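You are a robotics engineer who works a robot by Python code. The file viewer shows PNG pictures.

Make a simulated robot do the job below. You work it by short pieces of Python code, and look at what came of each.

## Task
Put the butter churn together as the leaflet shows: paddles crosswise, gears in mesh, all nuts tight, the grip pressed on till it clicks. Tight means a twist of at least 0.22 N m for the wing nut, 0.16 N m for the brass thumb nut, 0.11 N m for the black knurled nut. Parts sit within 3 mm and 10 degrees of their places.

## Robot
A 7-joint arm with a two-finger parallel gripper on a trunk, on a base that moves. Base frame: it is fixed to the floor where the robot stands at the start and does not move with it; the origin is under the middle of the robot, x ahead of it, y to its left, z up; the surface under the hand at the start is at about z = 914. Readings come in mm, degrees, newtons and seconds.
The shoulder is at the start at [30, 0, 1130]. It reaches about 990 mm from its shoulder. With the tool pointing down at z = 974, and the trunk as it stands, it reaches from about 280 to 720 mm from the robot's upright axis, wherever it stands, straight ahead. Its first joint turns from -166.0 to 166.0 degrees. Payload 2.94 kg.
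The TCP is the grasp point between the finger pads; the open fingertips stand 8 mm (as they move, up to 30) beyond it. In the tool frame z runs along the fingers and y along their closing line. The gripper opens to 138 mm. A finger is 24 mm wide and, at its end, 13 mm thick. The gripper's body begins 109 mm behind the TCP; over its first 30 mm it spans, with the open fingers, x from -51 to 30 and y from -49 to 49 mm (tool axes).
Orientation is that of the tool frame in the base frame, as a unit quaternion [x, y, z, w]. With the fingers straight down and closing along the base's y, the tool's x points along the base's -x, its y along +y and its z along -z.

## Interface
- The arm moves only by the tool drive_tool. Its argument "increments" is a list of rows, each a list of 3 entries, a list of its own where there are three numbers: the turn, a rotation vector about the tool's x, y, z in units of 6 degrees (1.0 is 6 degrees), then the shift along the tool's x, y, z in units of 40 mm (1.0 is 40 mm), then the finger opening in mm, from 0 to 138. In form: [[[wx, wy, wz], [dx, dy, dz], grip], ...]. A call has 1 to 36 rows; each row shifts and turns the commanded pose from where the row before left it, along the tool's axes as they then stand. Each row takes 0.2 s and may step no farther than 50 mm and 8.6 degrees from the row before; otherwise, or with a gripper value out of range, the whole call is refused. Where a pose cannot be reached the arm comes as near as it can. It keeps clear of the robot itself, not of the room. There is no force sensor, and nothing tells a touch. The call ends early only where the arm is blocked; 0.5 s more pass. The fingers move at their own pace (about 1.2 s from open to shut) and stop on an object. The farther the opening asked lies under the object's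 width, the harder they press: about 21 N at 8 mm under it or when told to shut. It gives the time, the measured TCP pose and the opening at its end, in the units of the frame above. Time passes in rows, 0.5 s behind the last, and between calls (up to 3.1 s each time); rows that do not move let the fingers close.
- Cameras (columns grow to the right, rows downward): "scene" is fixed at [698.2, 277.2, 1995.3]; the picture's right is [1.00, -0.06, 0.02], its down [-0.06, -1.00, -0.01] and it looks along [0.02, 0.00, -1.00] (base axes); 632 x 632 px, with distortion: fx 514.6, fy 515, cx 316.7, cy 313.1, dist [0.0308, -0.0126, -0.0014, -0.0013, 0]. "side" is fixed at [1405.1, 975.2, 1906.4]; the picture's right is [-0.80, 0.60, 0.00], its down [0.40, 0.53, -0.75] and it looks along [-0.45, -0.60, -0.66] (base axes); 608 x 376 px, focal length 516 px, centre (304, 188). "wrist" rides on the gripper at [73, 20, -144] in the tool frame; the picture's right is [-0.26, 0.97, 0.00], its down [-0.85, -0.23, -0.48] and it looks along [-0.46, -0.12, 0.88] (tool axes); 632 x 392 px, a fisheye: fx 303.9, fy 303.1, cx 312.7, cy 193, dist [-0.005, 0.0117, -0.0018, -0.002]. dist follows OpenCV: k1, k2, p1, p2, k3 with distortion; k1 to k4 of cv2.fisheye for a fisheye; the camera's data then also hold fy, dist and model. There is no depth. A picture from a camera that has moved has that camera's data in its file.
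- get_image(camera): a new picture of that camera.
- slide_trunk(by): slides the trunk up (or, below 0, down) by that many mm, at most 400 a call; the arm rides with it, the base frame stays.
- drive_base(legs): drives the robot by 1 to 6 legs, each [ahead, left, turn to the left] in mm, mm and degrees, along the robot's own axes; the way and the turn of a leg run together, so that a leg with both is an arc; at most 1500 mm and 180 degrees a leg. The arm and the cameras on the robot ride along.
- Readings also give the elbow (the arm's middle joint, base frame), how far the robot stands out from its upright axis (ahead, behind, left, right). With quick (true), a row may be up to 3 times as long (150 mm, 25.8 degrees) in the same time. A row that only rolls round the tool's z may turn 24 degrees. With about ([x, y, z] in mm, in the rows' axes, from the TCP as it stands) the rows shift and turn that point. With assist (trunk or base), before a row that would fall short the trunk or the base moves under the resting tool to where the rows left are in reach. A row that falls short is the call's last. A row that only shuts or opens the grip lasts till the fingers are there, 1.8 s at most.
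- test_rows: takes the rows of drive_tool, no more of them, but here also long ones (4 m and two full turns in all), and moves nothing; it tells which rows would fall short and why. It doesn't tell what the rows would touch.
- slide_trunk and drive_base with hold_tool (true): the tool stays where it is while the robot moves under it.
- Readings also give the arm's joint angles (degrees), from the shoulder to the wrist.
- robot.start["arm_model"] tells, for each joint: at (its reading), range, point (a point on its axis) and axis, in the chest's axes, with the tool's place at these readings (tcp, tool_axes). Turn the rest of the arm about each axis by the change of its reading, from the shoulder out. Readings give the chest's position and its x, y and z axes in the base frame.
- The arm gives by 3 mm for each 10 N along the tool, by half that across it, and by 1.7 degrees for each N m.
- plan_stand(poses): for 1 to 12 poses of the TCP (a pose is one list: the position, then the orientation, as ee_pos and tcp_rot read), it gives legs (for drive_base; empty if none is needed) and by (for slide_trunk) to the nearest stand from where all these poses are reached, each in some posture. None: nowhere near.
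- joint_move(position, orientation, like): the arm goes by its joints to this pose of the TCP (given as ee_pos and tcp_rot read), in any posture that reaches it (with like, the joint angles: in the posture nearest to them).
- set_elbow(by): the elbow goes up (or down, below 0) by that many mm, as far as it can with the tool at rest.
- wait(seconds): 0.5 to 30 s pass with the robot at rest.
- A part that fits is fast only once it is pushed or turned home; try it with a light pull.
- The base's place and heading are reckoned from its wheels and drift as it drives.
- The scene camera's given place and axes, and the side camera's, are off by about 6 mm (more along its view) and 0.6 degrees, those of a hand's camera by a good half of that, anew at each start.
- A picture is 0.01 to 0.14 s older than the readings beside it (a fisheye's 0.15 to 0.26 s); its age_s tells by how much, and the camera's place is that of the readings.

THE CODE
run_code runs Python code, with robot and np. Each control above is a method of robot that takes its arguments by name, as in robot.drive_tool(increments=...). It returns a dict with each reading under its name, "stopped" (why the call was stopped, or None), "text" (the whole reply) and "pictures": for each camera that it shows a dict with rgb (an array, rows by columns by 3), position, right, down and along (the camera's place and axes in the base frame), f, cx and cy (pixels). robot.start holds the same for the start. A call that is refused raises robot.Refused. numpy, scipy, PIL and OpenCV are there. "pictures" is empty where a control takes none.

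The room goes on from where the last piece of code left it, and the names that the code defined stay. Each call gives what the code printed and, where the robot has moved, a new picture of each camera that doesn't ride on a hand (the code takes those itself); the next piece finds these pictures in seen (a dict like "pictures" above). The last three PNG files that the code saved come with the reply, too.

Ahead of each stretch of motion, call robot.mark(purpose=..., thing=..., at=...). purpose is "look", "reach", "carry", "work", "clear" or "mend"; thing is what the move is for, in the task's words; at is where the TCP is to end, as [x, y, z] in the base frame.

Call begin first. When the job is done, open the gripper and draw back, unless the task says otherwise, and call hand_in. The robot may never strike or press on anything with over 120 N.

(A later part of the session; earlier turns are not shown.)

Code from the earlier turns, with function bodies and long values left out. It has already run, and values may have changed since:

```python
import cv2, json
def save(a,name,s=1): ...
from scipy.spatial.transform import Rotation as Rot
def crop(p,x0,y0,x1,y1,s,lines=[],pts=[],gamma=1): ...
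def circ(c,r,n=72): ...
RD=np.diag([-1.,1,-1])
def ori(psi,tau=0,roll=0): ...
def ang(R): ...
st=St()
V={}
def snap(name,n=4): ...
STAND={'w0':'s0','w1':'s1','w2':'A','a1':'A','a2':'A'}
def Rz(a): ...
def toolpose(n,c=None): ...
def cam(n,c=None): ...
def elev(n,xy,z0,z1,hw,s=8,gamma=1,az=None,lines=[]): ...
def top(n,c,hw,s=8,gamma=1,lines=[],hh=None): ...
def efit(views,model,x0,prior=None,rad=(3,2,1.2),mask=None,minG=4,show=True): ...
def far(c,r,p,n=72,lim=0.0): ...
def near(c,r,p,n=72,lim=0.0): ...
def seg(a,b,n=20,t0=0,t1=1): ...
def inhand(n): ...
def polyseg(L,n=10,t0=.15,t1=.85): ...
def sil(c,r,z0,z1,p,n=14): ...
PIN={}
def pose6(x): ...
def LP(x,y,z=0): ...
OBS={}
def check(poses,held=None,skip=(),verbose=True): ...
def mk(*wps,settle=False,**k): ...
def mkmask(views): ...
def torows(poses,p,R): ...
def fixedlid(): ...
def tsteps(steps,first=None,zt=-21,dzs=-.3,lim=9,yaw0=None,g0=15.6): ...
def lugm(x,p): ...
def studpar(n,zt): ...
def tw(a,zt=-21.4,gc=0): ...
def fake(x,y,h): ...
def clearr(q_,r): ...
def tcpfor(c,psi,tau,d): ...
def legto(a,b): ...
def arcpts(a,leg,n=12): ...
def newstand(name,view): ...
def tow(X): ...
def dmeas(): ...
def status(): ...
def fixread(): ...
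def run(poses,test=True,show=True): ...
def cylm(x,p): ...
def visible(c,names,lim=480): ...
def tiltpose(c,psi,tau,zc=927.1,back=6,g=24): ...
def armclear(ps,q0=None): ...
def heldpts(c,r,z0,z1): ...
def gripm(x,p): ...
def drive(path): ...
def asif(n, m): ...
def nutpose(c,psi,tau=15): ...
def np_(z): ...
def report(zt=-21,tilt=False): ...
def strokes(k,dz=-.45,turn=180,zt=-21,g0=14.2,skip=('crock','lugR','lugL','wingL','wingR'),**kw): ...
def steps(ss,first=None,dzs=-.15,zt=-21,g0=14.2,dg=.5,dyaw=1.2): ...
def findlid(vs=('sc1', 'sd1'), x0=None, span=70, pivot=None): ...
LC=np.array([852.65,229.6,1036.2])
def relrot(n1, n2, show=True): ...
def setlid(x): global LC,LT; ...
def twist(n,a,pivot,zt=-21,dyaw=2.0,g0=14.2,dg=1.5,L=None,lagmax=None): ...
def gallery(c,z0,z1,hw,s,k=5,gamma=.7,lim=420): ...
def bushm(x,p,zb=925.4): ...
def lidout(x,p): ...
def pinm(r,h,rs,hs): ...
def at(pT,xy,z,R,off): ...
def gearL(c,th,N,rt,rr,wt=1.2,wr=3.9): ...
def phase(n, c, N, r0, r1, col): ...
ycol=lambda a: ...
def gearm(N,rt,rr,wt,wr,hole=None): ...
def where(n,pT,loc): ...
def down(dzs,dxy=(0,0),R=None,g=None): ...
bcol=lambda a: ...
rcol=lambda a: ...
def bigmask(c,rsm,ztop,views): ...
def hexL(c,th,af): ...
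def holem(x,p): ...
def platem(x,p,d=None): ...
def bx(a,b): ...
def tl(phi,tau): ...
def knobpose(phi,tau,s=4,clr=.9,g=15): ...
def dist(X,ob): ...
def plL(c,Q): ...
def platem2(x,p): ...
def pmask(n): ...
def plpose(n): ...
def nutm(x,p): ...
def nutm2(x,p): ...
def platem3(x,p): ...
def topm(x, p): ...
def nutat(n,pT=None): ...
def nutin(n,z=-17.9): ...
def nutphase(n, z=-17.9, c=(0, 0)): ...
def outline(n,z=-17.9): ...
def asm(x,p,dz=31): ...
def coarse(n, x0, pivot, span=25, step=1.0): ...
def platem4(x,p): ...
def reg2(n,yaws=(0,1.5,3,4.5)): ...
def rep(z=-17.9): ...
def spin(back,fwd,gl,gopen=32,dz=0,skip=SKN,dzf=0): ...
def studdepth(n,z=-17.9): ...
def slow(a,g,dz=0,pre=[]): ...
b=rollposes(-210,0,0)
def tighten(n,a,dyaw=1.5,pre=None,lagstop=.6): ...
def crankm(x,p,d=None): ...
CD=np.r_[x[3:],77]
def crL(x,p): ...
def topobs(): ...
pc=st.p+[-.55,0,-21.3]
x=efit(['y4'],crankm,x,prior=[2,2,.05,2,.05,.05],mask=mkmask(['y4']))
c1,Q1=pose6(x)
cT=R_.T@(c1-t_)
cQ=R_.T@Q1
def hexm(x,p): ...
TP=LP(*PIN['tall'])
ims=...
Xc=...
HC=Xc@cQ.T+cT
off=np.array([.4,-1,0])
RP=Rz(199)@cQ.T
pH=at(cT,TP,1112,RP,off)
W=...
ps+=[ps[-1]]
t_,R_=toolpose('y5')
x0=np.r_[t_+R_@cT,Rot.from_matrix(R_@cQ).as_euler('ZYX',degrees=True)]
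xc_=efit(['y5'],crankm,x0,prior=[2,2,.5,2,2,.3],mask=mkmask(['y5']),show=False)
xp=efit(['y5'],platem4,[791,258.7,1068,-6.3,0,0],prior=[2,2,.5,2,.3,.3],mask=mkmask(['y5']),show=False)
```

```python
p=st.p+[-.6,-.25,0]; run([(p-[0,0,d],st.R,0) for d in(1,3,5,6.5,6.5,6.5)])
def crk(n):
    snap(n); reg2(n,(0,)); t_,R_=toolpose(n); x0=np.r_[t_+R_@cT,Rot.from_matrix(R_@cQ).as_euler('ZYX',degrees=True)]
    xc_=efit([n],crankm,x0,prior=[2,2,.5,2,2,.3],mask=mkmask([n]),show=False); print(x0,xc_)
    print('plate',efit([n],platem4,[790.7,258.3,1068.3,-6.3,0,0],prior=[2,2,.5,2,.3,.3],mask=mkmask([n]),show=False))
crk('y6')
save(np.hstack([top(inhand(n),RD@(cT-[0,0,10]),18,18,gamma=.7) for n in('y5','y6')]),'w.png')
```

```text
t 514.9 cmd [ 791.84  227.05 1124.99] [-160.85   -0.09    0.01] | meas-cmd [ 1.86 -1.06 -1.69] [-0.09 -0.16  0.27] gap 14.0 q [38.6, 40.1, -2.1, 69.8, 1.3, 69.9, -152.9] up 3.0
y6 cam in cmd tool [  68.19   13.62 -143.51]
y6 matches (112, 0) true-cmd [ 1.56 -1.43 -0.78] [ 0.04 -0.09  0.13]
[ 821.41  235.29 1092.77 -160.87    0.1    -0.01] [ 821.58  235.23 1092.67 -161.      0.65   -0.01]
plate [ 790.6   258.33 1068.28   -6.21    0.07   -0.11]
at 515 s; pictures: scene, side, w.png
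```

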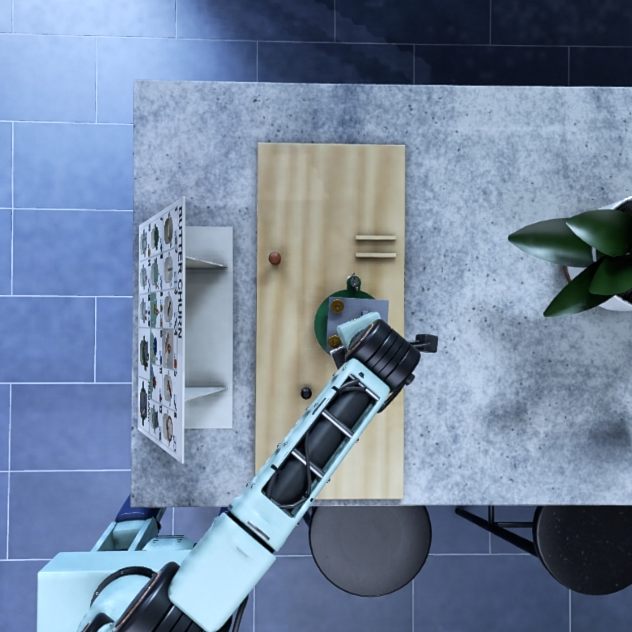

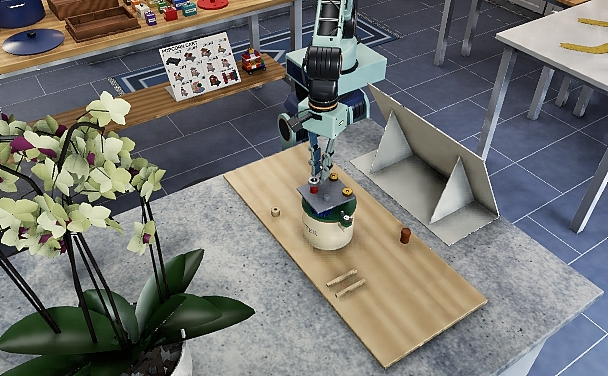

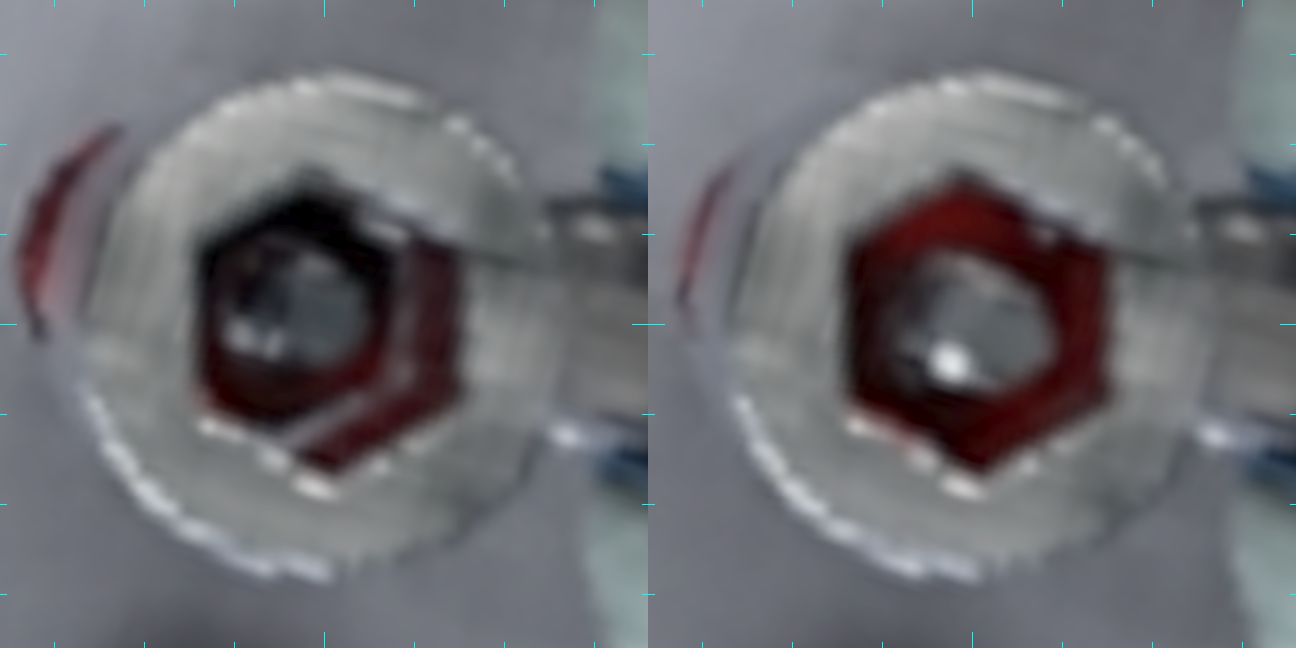

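```python
p=st.p.copy(); run([(p-[0,0,d],st.R,0) for d in(3,5.5,7,8,8,8)])
crk('y7'); fixedlid()
save(np.hstack([top(inhand('y7'),RD@(cT-[0,0,10]),18,18,gamma=.7),cv2.resize(crop(cam('sd1'),290,155,360,225,10,gamma=.8),(648,648))]),'w.png')
```

```text
t 516.2 cmd [ 791.84  227.05 1116.99] [-160.85   -0.09    0.01] | meas-cmd [ 0.86 -0.76  1.61] [ 0.15 -0.23  0.27] gap 14.0 q [38.6, 40.4, -2.1, 70.5, 1.2, 68.8, -152.9] up 3.0
y7 cam in cmd tool [  68.75   13.82 -144.7 ]
y7 matches (107, 0) true-cmd [ 1.58 -1.3   0.3 ] [ 0.11 -0.22  0.13]
[ 821.51  235.46 1085.93 -160.87    0.24   -0.03] [ 821.74  235.54 1086.17 -160.9     0.99   -0.06]
plate [ 790.68  258.38 1068.5    -6.33   -0.16    0.02]
scene noise 1.117096310535886
side noise 1.083076449052366
at 516 s; pictures: scene, side, w.png
```

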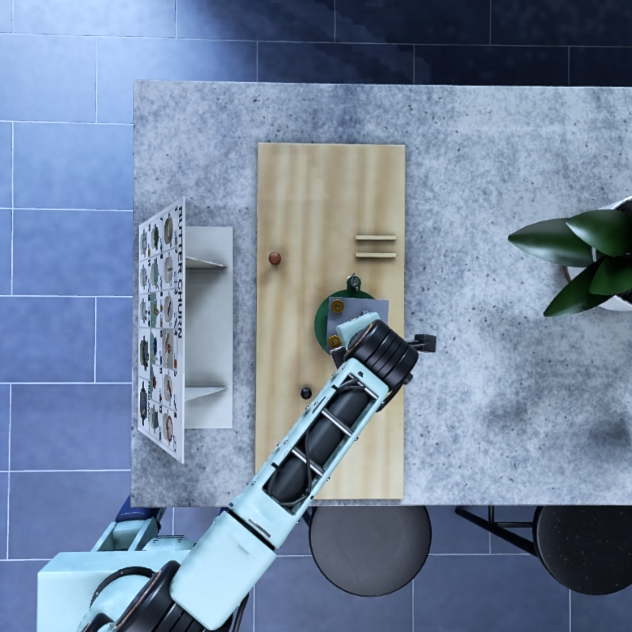

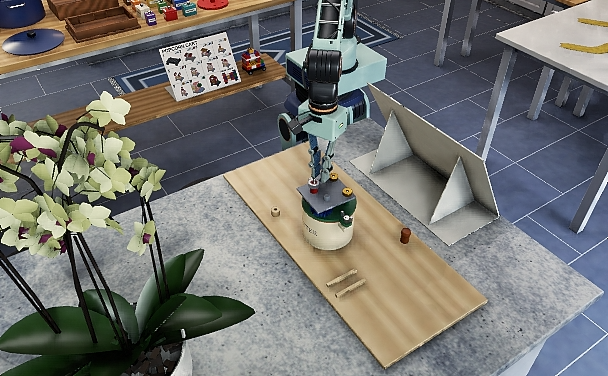

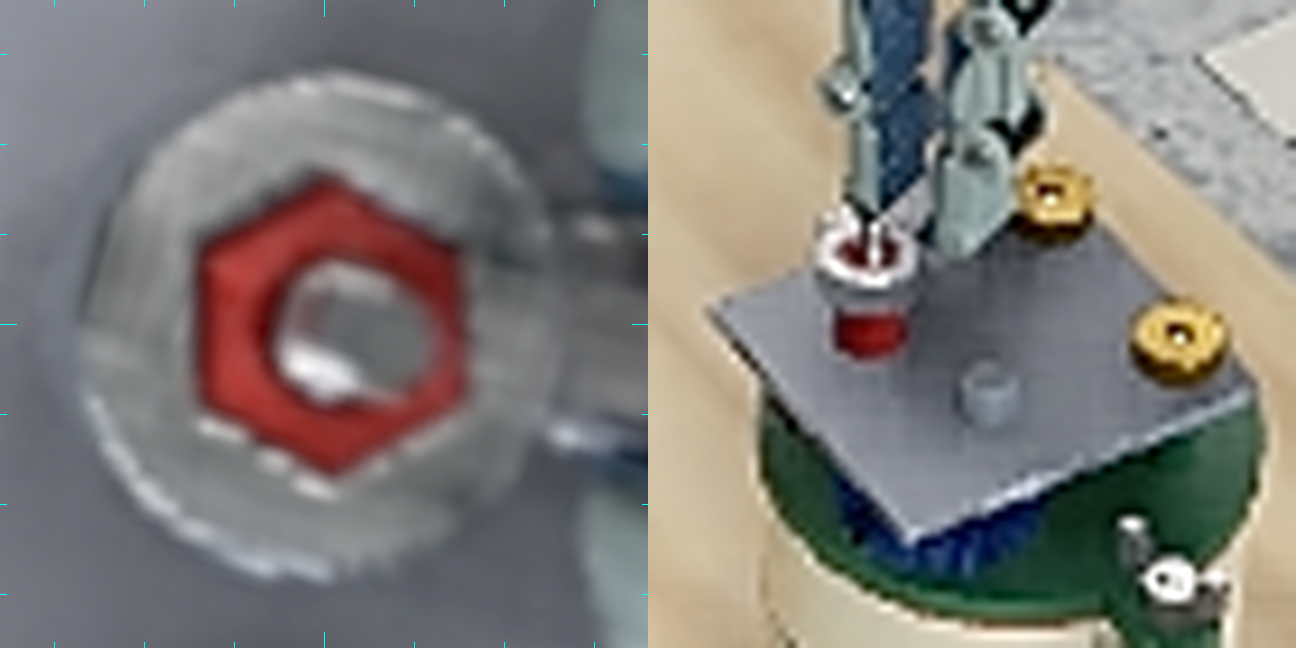

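```python
allv=[n for n in V if n in STAND and n not in('n57','v5b') and not (n[0]=='n' and n[1:].isdigit() and 8<=int(n[1:])<=55)]
vs=visible([705,123,935],allv,420); print([(n,int(np.linalg.norm(cam(n)['position']-[705,123,935])),int(np.degrees(np.arctan2(np.hypot(*(cam(n)['position'][:2]-[705,123])),cam(n)['position'][2]-935)))) for n in vs])
ob=[n for n in vs if np.hypot(*(cam(n)['position'][:2]-[705,123]))/(cam(n)['position'][2]-935)>.45][:6]
save(np.vstack([np.hstack([top(n,[705,123,940],22,6,gamma=.5) for n in vs[:6]]),np.hstack([elev(n,[705,123],912,956,22,6,gamma=.5) for n in ob])]),'w.png')
```

```text
[('s2', 172, 18), ('s1', 205, 16), ('u2', 216, 34), ('b3', 254, 40), ('u1', 257, 27), ('e0', 262, 53), ('a9', 277, 36), ('a8', 294, 34), ('b2', 294, 33), ('r5', 304, 25), ('a2', 305, 13), ('q6', 307, 27), ('q5', 308, 27), ('s7', 328, 33), ('s6', 330, 33), ('s5', 335, 32), ('s4', 339, 32), ('u7', 340, 27), ('b1', 346, 28), ('u6', 346, 27), ('u5', 355, 26), ('x9', 359, 63), ('x2', 360, 63), ('r4', 360, 21), ('n65', 361, 32), ('n67', 361, 32), ('x8', 371, 59), ('x1', 374, 59), ('s3', 376, 28), ('v9', 377, 31), ('v8', 383, 30), ('u4', 386, 24), ('r3', 386, 20), ('v7', 393, 30), ('n73', 397, 40), ('n74', 397, 40), ('u3', 401, 23), ('a1', 404, 12), ('v6', 406, 28)]
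at 516 s; pictures: w.png
```

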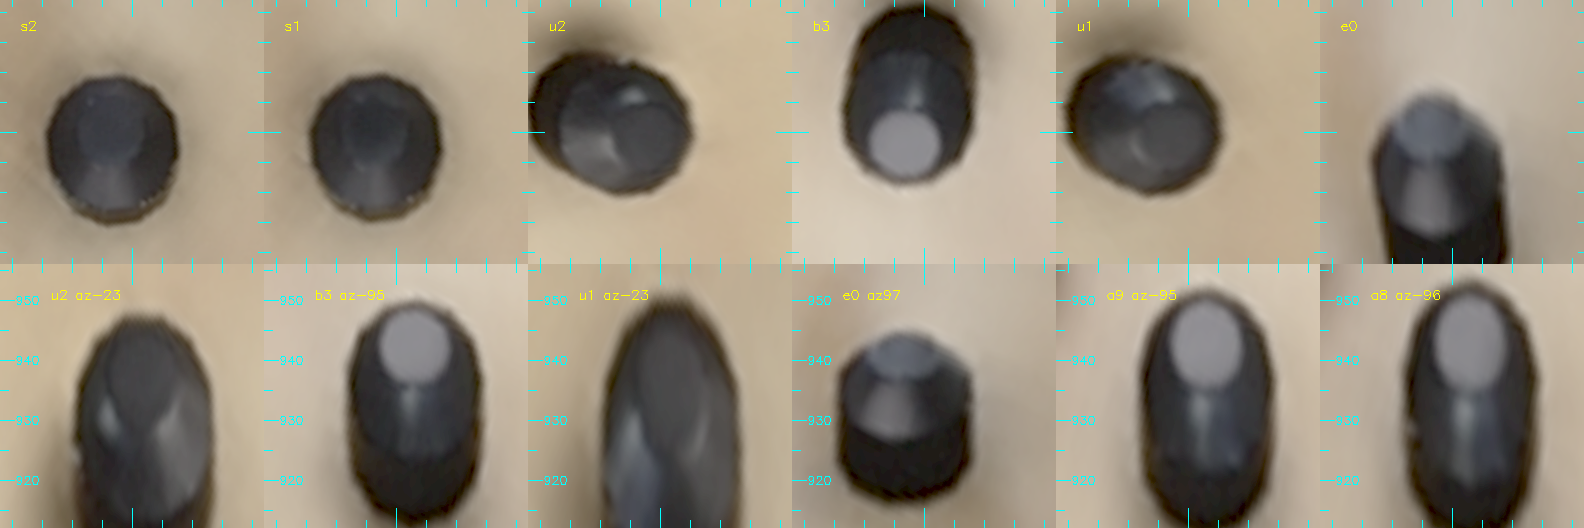

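```python
def blackm(x,p,zb=925.4):
    # x: cx, cy, r, shoulder height, top height, top radius
    return [near([x[0],x[1],zb+.3],x[2],p,48,.15),far(np.array([x[0],x[1],zb+x[3]]),x[2],p,48,-.1),circ([x[0],x[1],zb+x[4]],x[5],24)]
def blackm2(x,p,zb=925.4):
    o=blackm(x,p,zb); L,s=o[1]; d=np.array(x[:2])-p['position'][:2]; t=np.linalg.norm(d)/(p['position'][2]-zb); d/=np.linalg.norm(d)
    if t>.55: o[1]=(L,s&((L[:,:2]-x[:2])@d/x[2]<.5))
    return o
vs=['s2','s1','u2','b3','u1','e0','a9','r5']
BK=efit(vs,blackm2,[703,122,11,10.5,16,6],prior=[2,2,1,2,2,1],mask=mkmask(vs),show=False,rad=(4,3,2,1.2)); print(BK)
def L_(o): return [l[0] if isinstance(l,tuple) else l for l in o]
a=np.hstack([top(n,[703,122,936],22,6,gamma=.5,lines=L_(blackm(BK,cam(n)))) for n in vs[:6]])
vg=visible([652,402,945],['x1','x2','x8','x9','y1','y3','x3','x4','n60','q8','q7','t6','y5','p8'],460); print(vg)
def gripm2(x,p): return sil(x[:2],x[2],929,944,p,12)+[near([x[0],x[1],925.7],x[2]-.3,p,48,.3)]
GP=efit(vg,gripm2,[652,402,10.8],prior=[2,2,.5],mask=mkmask(vg),show=False,rad=(4,3,2,1.2)); print(GP)
b=np.hstack([elev(n,GP[:2],916,972,22,6,gamma=.7) for n in ['y1','x3','n60','y5','q8','p8']])
save(np.vstack([a,b]),'w.png')
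```

```text
[701.51 122.5   11.68  10.89  18.1    6.53]
Traceback (most recent call last):
  File "code231", line 13, in <module>
    vg=visible([652,402,945],['x1','x2','x8','x9','y1','y3','x3','x4','n60','q8','q7','t6','y5','p8'],460); print(vg)
  File "code117", line 15, in visible
    p=cam(n); d=np.array(c)-p['position']; uv=proj(p,c)
  File "code19", line 18, in cam
    if n not in STAND: return adj(p,c['d'][n if n in c['d'] else n[:2]])
                                    ~~~~~~^^^^^^^^^^^^^^^^^^^^^^^^^^^^^
KeyError: 'p8'
at 516 s; pictures: none, as the robot has not moved
```

```python
vg=visible([652,402,945],['x1','x2','x8','x9','y1','y3','x3','x4','n60','q8','q7','t6','y5'],460); print(vg)
def gripm2(x,p): return sil(x[:2],x[2],929,944,p,12)+[near([x[0],x[1],925.7],x[2]-.3,p,48,.3)]
GP=efit([v for v in vg if v not in('x1','x2','x8','x9')],gripm2,[652,402,10.8],prior=[2,2,.5],mask=mkmask([v for v in vg if v not in('x1','x2','x8','x9')]),show=False,rad=(4,3,2,1.2)); print(GP)
b=np.hstack([elev(n,GP[:2],916,972,22,6,gamma=.7) for n in ['y1','x3','n60','y5','q8','t6']])
c=np.hstack([top(n,[GP[0],GP[1],955.5],22,6,gamma=.7,lines=[circ([GP[0],GP[1],955.5],12.5),circ([GP[0],GP[1],925.5],10.8)]) for n in ['x1','x2','x8','x9','y1','n60']])
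save(np.vstack([a,b,c]),'w.png')
```

```text
['x9', 'x2', 'x8', 'x1', 'q8', 'n60', 't6', 'x4', 'x3', 'y5']
[652.26 400.73  10.9 ]
at 516 s; pictures: w.png
```

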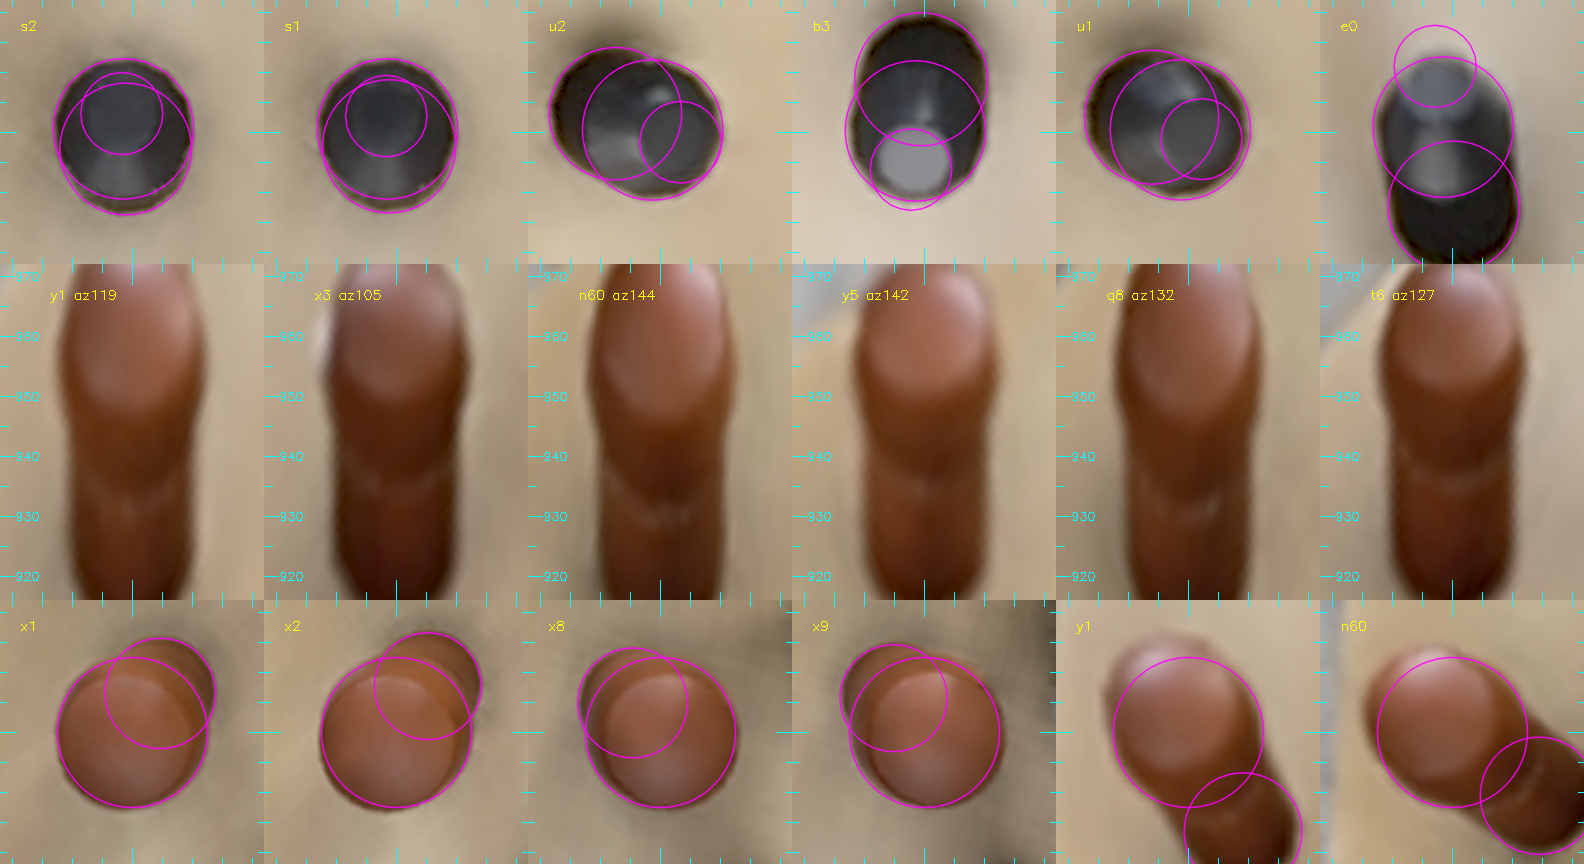

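```python
HUB=np.array([821.55,235.45]); CPIN=HUB+70.3*np.array([np.cos(np.radians(199)),np.sin(np.radians(199))])
setlid([790.9,258.7,1036.5,-7.6,0,0]); topobs()
OBS.update(black=(*BK[:2],11.7,941.5),grip=(*GP[:2],12.6,964),hubon=(*HUB,14,1096.3),cpin=(*CPIN,4,1116.7),tall=(*HUB,3,1106.5))
for i,s in enumerate(np.linspace(.25,1.05,7)): OBS['arm%d'%i]=(*(HUB+s*(CPIN-HUB)),7,1096.3)
ARM=tuple('arm%d'%i for i in range(7))
pN=np.r_[BK[:2],925.4+2.2+29.4]; RN=ori(190); off=np.array([1.,-1.3,-.8])
sv=st.last; g0=st.g; st.last=dict(sv,finger_gap=26); st.g=26
W=[(st.p+[0,0,26],st.R,26),([778,180,1143],ori(196),26),([725,138,1095],ori(193),36),([702,124,1030],ori(191),36),(pN-off+[0,0,24],RN,36)]
ps=mk(*W,settle=True); ps+=[ps[-1]]; cl=check(ps,skip=('board',)); armclear(ps)
st.last=sv; st.g=g0; assert cl>2
robot.mark(purpose='clear',thing='crank',at=W[0][0].round(1).tolist())
run([(st.p.copy(),st.R.copy(),26)],test=False)
robot.mark(purpose='reach',thing='black knurled nut',at=pN.round(1).tolist())
run(ps)
snap('z1'); reg2('z1',(0,)); t_,R_=toolpose('z1'); fixedlid()
BK2=efit(['z1','s2','u2','b3','e0'],blackm2,[701.5,122.5,11.4,10.5,15.8,6],prior=[2,2,.5,1,.5,.3],mask=mkmask(['z1','s2','u2','b3','e0']),show=False,rad=(2,1.2)); print(BK2)
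x=efit(['z1'],blackm2,BK2,prior=[2,2,.1,.1,.1,.1],mask=mkmask(['z1']),show=False); print(x,t_)
save(np.hstack([crop(cam('z1'),200,60,440,270,4,gamma=.6,lines=L_(blackm(x,cam('z1')))),crop(cam('sd1'),290,155,360,225,12,gamma=.8)]),'w.png')
```

```text
clearance: cpin -3.4@3, arm1 4.3@1, arm2 4.3@1, arm0 4.3@1, arm3 4.7@1, arm6 6.3@3 of 11
arm axis to leaflet 193.0 max reach 625 end q [  38.   33.   -3.  110.    3.   37. -146.]
Traceback (most recent call last):
  File "code233", line 11, in <module>
    st.last=sv; st.g=g0; assert cl>2
                                ^^^^
AssertionError
at 516 s; pictures: none, as the robot has not moved
```

```python
sv=st.last; g0=st.g; st.last=dict(sv,finger_gap=26); st.g=26
W=[(st.p+[0,-1,30],st.R,26),([782,172,1152],ori(196),26),([735,128,1115],ori(193),36),([703,122,1035],ori(191),36),(pN-off+[0,0,24],RN,36)]
ps=mk(*W,settle=True,v=38); ps+=[ps[-1]]; cl=check(ps,skip=('board',)); check(ps,skip=('board',)+ARM); armclear(ps)
st.last=sv; st.g=g0; assert cl>3
robot.mark(purpose='clear',thing='crank',at=W[0][0].round(1).tolist())
run([(st.p.copy(),st.R.copy(),26)],test=False)
robot.mark(purpose='reach',thing='black knurled nut',at=pN.round(1).tolist())
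run(ps)
snap('z1'); reg2('z1',(0,)); t_,R_=toolpose('z1'); fixedlid()
BK2=efit(['z1','s2','u2','b3','e0'],blackm2,[701.5,122.5,11.4,10.5,15.8,6],prior=[2,2,.5,1,.5,.3],mask=mkmask(['z1','s2','u2','b3','e0']),show=False,rad=(2,1.2)); print(BK2)
x=efit(['z1'],blackm2,BK2,prior=[2,2,.1,.1,.1,.1],mask=mkmask(['z1']),show=False); print(x,t_)
save(np.hstack([crop(cam('z1'),200,60,440,270,4,gamma=.6,lines=L_(blackm(x,cam('z1')))),crop(cam('sd1'),290,155,360,225,12,gamma=.8)]),'w.png')
```

```text
clearance: cpin 4.1@3, arm1 4.5@1, arm2 4.5@1, arm0 4.5@1, arm3 4.9@1, hubon 8.0@1 of 12
clearance: cpin 4.1@3, hubon 8.0@1, black 11.4@10, hexon 13.8@1, sleeve 15.0@1, nutR 15.6@1 of 12
arm axis to leaflet 193.0 max reach 624 end q [  38.   33.   -3.  110.    3.   37. -146.]
t 516.9 cmd [ 791.84  227.05 1116.99] [-160.85   -0.09    0.01] | meas-cmd [ 1.76 -0.36 -1.59] [0.08 0.22 0.27] gap 25.6 q [38.9, 40.7, -1.9, 70.3, 1.5, 69.1, -153.1] up 3.0
t 519.4 cmd [700.51 123.8  981.8 ] [-170.   -0.    0.] | meas-cmd [ 0.52 -1.03 -1.2 ] [ 0.12 -0.1   0.28] gap 35.7 q [37.3, 33.0, -3.8, 110.5, 3.5, 36.4, -146.7] up 3.0
z1 cam in cmd tool [  67.81   15.61 -143.2 ]
z1 matches (4, 0) true-cmd [ 1.35 -1.06 -0.87] [ 0.11 -0.04  0.38]
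scene noise 1.1191883568173324
side noise 1.0809156038967396
[701.58 122.5   11.7   11.04  15.98   5.6 ]
[701.49 122.59  11.7   11.06  15.97   5.68] [701.86 122.74 980.93]
at 519 s; pictures: scene, side, w.png
```

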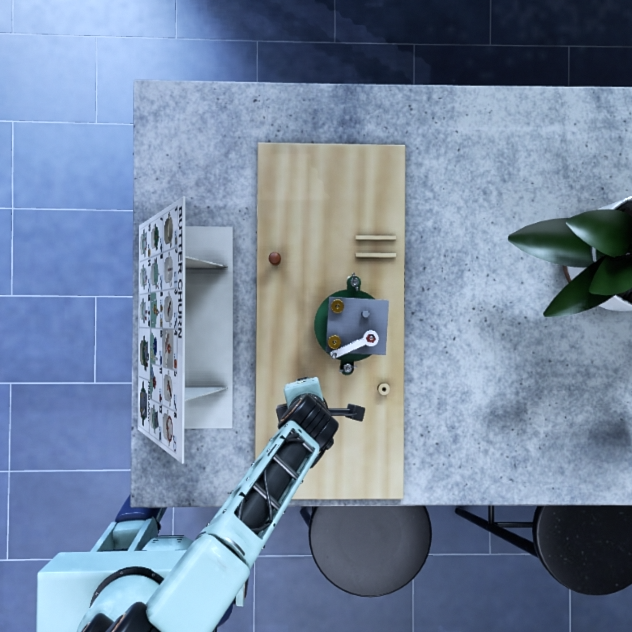

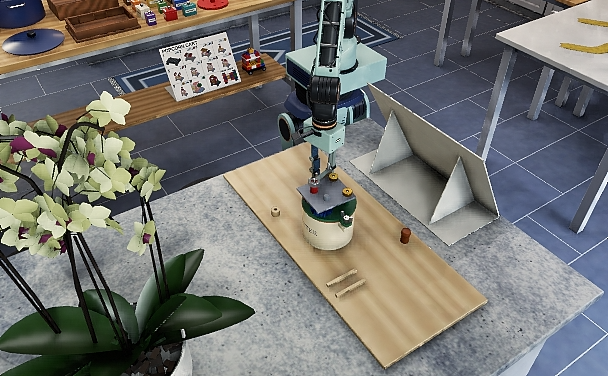

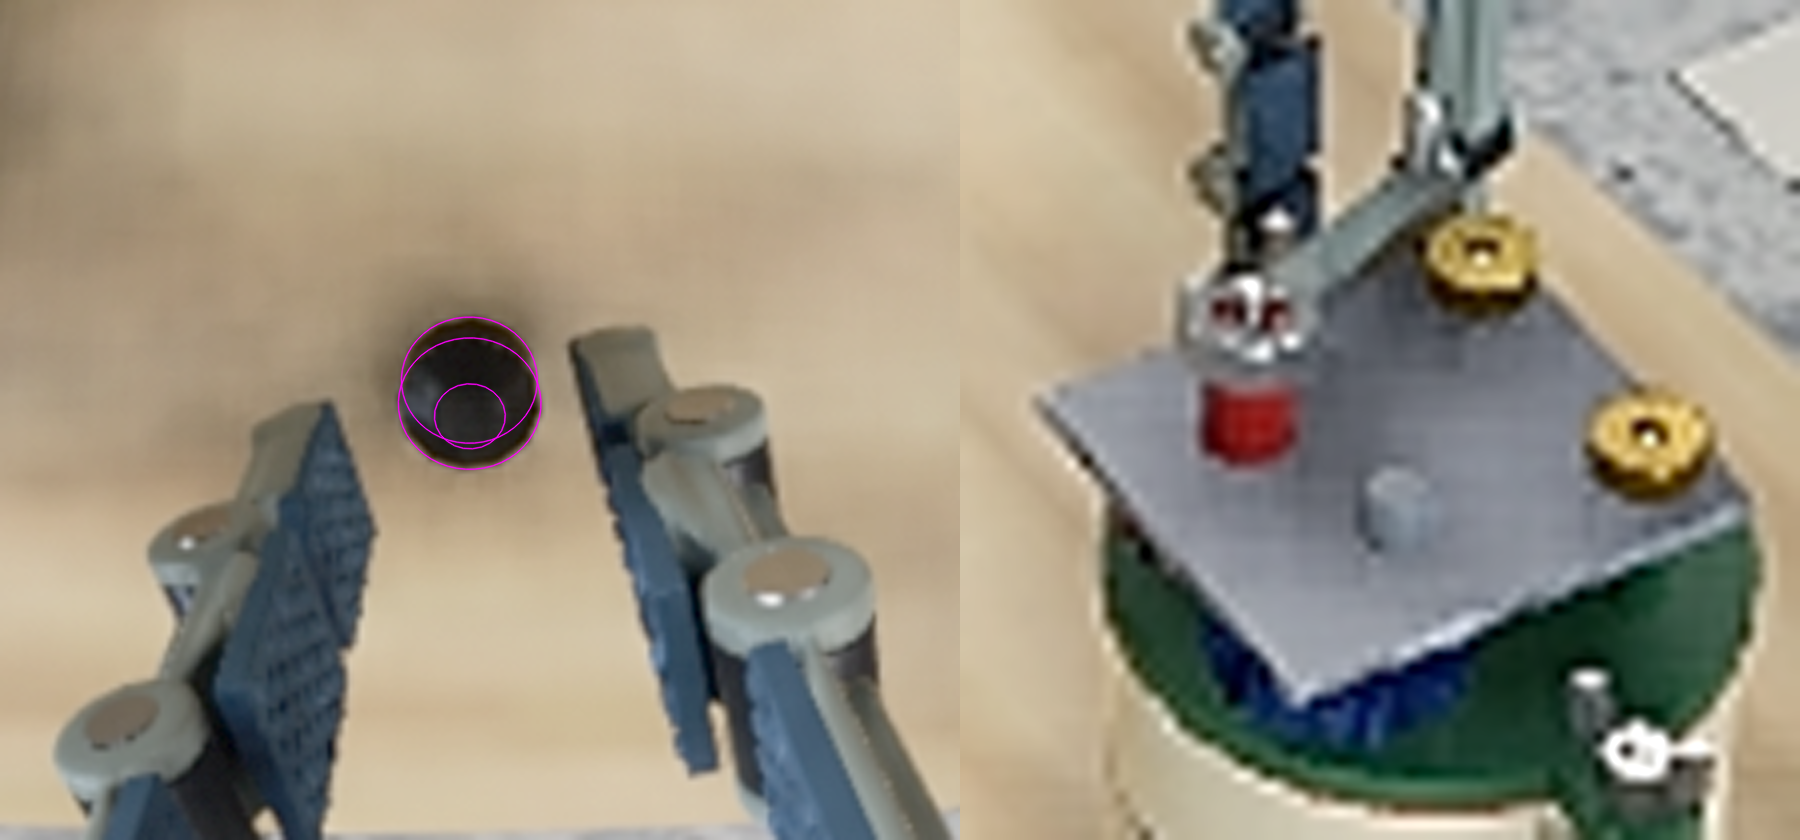

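```python
pc=st.p+[-.35,-.15,-23.9]; R_=st.R.copy()
ps=[(pc+[0,0,17],R_,36),(pc+[0,0,8],R_,36),(pc+[0,0,2],R_,36),(pc,R_,36),(pc,R_,36),(pc,R_,0),(pc,R_,0)]
check(ps,skip=('black',)); run(ps)
snap('z2'); reg2('z2',(0,)); t_,R_=toolpose('z2')
x=efit(['z2'],blackm2,BK2,prior=[2,2,.1,.1,.1,.1],mask=mkmask(['z2']),show=False); print(x,t_)
kT=R_.T@(np.r_[x[:2],925.45]-t_); print(kT)
assert 20<st.last['finger_gap']<24.6 and np.abs(kT[:2]).max()<1.2
OBS.pop('black',None); HK=np.vstack([circ([0,0,z],12,16) for z in(kT[2]-12,kT[2])])
off=np.array([1.4,-1.3,-.8]); pH=at(kT,HUB,1110,RN,off)
robot.mark(purpose='carry',thing='black knurled nut',at=np.r_[HUB,1132].round(1).tolist())
W=[(st.p+[1,0,35],RN,0),([715,124,1070],RN,0),([765,145,1138],RN,0),([808,205,1155],RN,0),(pH+[-1,-4,9],RN,0),(pH,RN,0,12)]
ps=mk(*W,settle=True); ps+=[ps[-1]]; armclear(ps); assert check(ps,HK,skip=('board',))>3; run(ps)
snap('z3'); reg2('z3',(0,)); t_,R_=toolpose('z3'); print('nut',t_+R_@kT)
xp=efit(['z3'],platem4,[790.7,258.3,1068.3,-6.3,0,0],prior=[2,2,.5,2,.3,.3],mask=mkmask(['z3']),show=False); print('plate',xp)
nb=t_+R_@kT
save(crop(cam('z3'),150,0,500,300,4,gamma=.7,lines=[circ(np.r_[HUB,1096.2],14),circ(np.r_[HUB,1106.5],2.4),circ(np.r_[CPIN,1116.6],3)]+L_(blackm(np.r_[nb[:2],BK2[2:]],cam('z3'),nb[2]))),'w.png')
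```

```text
clearance: board 2.5@4, wingR 36.5@4, arm6 38.9@1, pc1 41.5@4, cpin 45.0@1, arm5 47.3@1 of 7
t 521.4 cmd [700.16 123.65 957.9 ] [-170.   -0.    0.] | meas-cmd [ 1.27 -1.58 -0.8 ] [0.11 0.01 0.28] gap 23.0 q [37.8, 35.9, -3.3, 110.7, 3.6, 33.5, -146.8] up 3.0
z2 cam in cmd tool [  68.92   15.35 -144.7 ]
z2 matches (5, 0) true-cmd [ 2.29 -1.04  0.03] [ 0.05 -0.02  0.42]
[701.96 122.48  11.79  11.07  15.98   5.6 ] [702.45 122.62 957.93]
[-0.53  0.07 32.48]
arm axis to leaflet 194.0 max reach 652 end q [  39.   45.   -4.   59.    3.   77. -146.]
clearance: tall 8.5@10, hubon 14.5@10, arm0 14.5@10, hexon 14.5@10, arm1 16.5@10, cpin 17.5@7 of 12
t 523.9 cmd [ 820.66  236.91 1143.28] [-170.   -0.    0.] | meas-cmd [ 1.43 -0.69 -1.78] [-0.23 -0.02  0.28] gap 23.0 q [39.0, 44.9, -4.5, 58.4, 3.2, 76.9, -146.3] up 3.0
z3 cam in cmd tool [  67.75   15.1  -143.22]
z3 matches (143, 0) true-cmd [ 1.58 -2.23 -0.81] [-0.05  0.09  0.36]
nut [ 821.68  234.49 1109.99]
plate [ 791.13  258.21 1068.73   -6.09    0.4    -0.03]
at 524 s; pictures: scene, side, w.png
```

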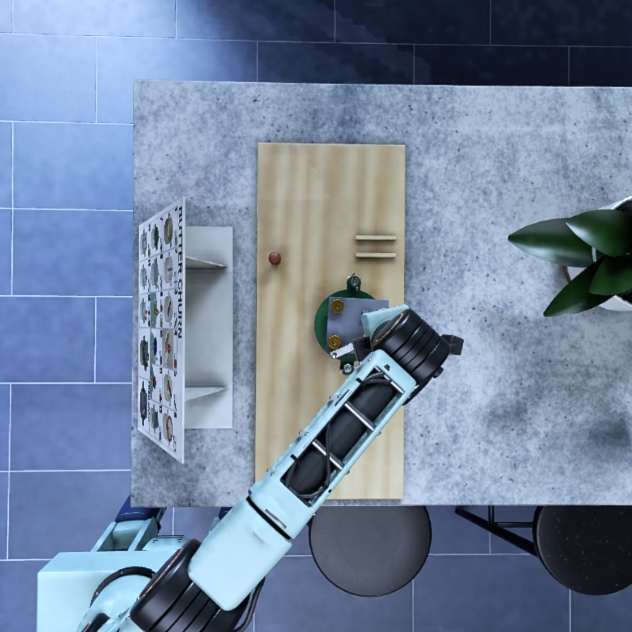

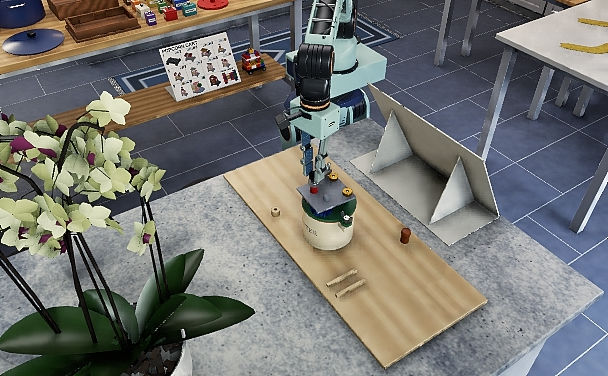

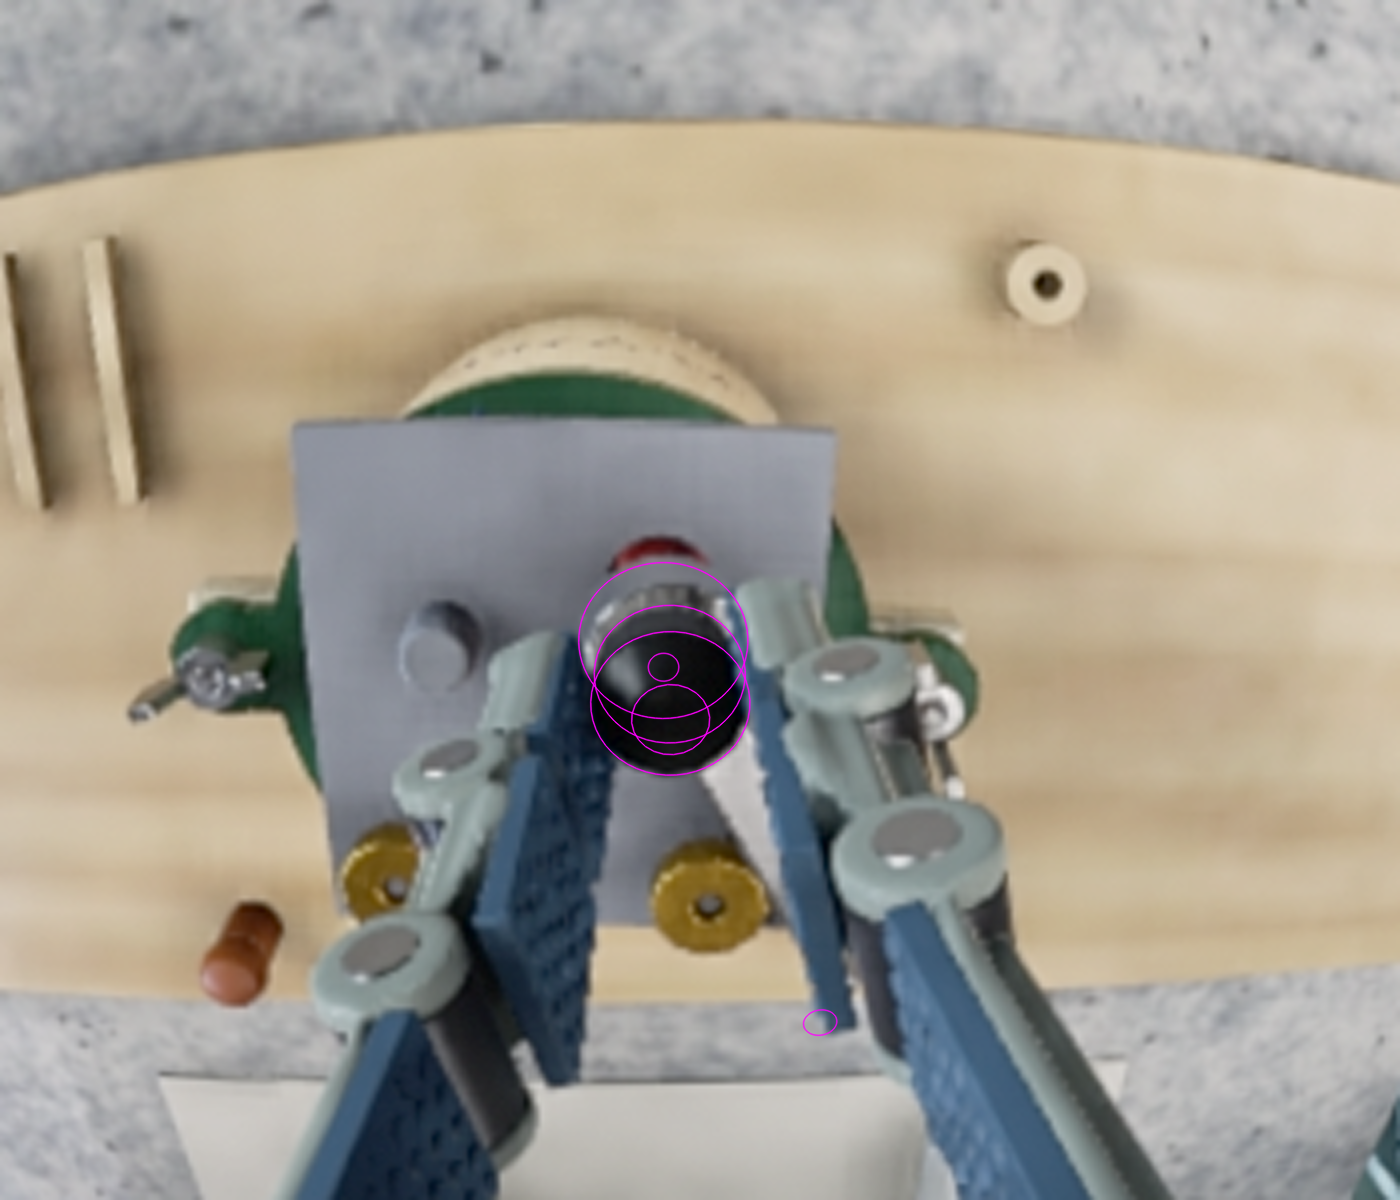

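```python
print(cam('z3')['position']); fixedlid()
Ls=[(circ(np.r_[HUB,1096.2],14),(255,0,255)),(circ(np.r_[HUB,1086.2],14),(0,255,255)),(circ(np.r_[HUB,1068],8.8),(255,255,0)),(circ(np.r_[HUB,1068],10.2),(0,255,0))]
a=np.hstack([crop(cam('z3'),285,120,350,200,10,gamma=.8),crop(cam('z3'),285,120,350,200,10,gamma=.8,lines=Ls)])
save(a,'w.png')
Ls2=Ls+[(circ(np.r_[CPIN,1116.6],3.5),(255,0,255)),(seg(np.r_[HUB,1096.2],np.r_[CPIN,1096.2]),(255,0,255))]
save(np.hstack([crop(cam('sd1'),298,160,348,205,16,gamma=.8),crop(cam('sd1'),298,160,348,205,16,gamma=.8,lines=Ls2)]),'w2.png')
```

```text
[ 897.82  230.03 1282.38]
scene noise 1.1194124742096045
side noise 1.0820379303152663
at 524 s; pictures: w.png, w2.png
```

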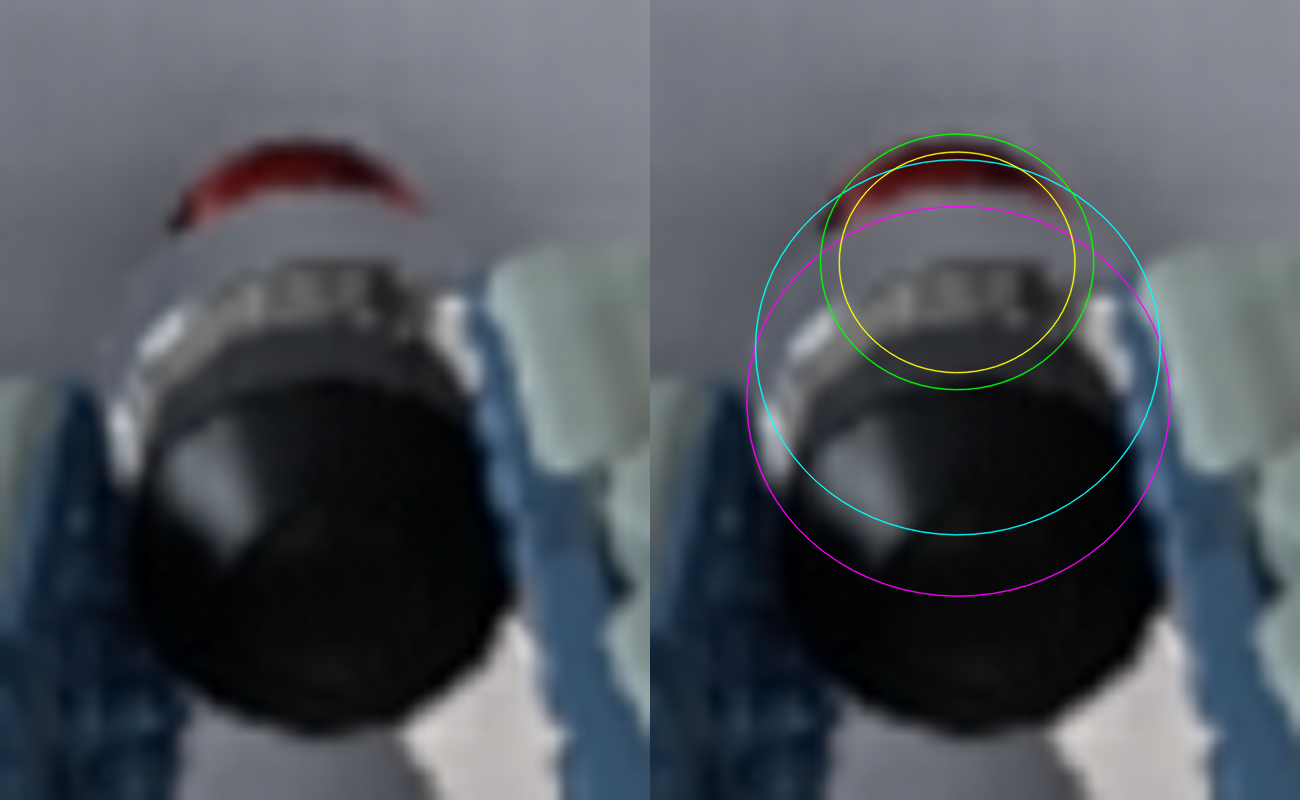

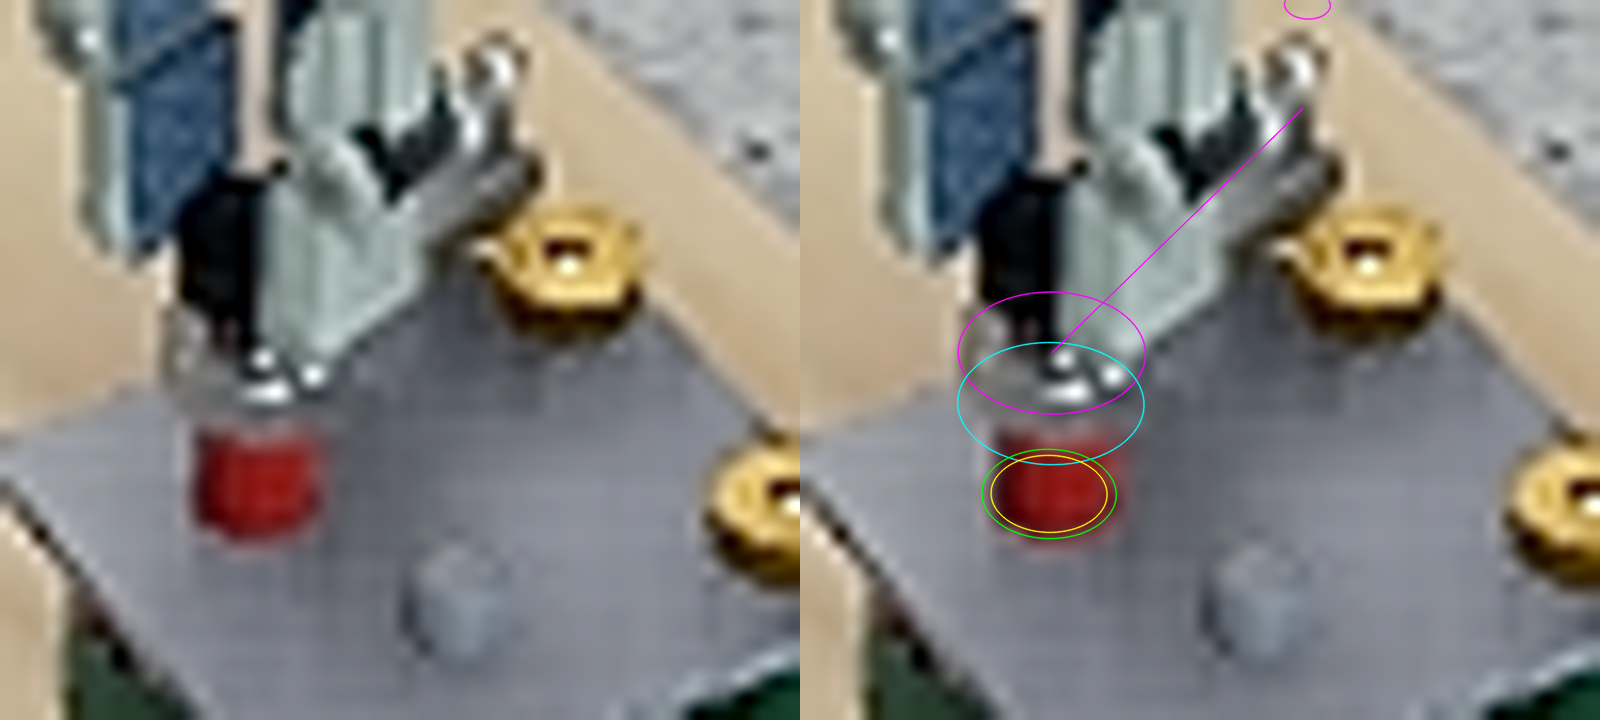

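```python
def crpose(x):
    # x: tilt (end down), yaw, lift, shift along the arm
    Q=Rz(x[1])@Rot.from_euler('y',x[0],degrees=True).as_matrix(); c=np.r_[HUB,1086.1+x[2]]+Rz(x[1])@[x[3],0,0]; return c,Q
def crlines(c,Q):
    L=[circ([0,0,10.3],14),circ([0,0,0],14),circ([70.3,0,30.4],3.3,16),circ([70.3,0,10.4],3.8,16),np.array([[12,7,10.4],[77,7,10.4],[77,-7,10.4],[12,-7,10.4]])]
    return [l@Q.T+c for l in L]
rows=[]
for t in(6,9,12):
    c2,Q2=crpose([t,199,8.8*np.sin(np.radians(t)),0.5]); Ls=crlines(c2,Q2)
    rows.append(np.hstack([crop(cam('sd1'),303,158,343,193,10,gamma=.8,lines=Ls),crop(cam('sc1'),325,328,385,363,10,gamma=.8,lines=Ls),crop(cam('z3'),285,120,370,237,3,gamma=.8,lines=Ls)[:350]]))
save(np.vstack(rows),'w.png')
```

```text
at 524 s; pictures: w.png
```

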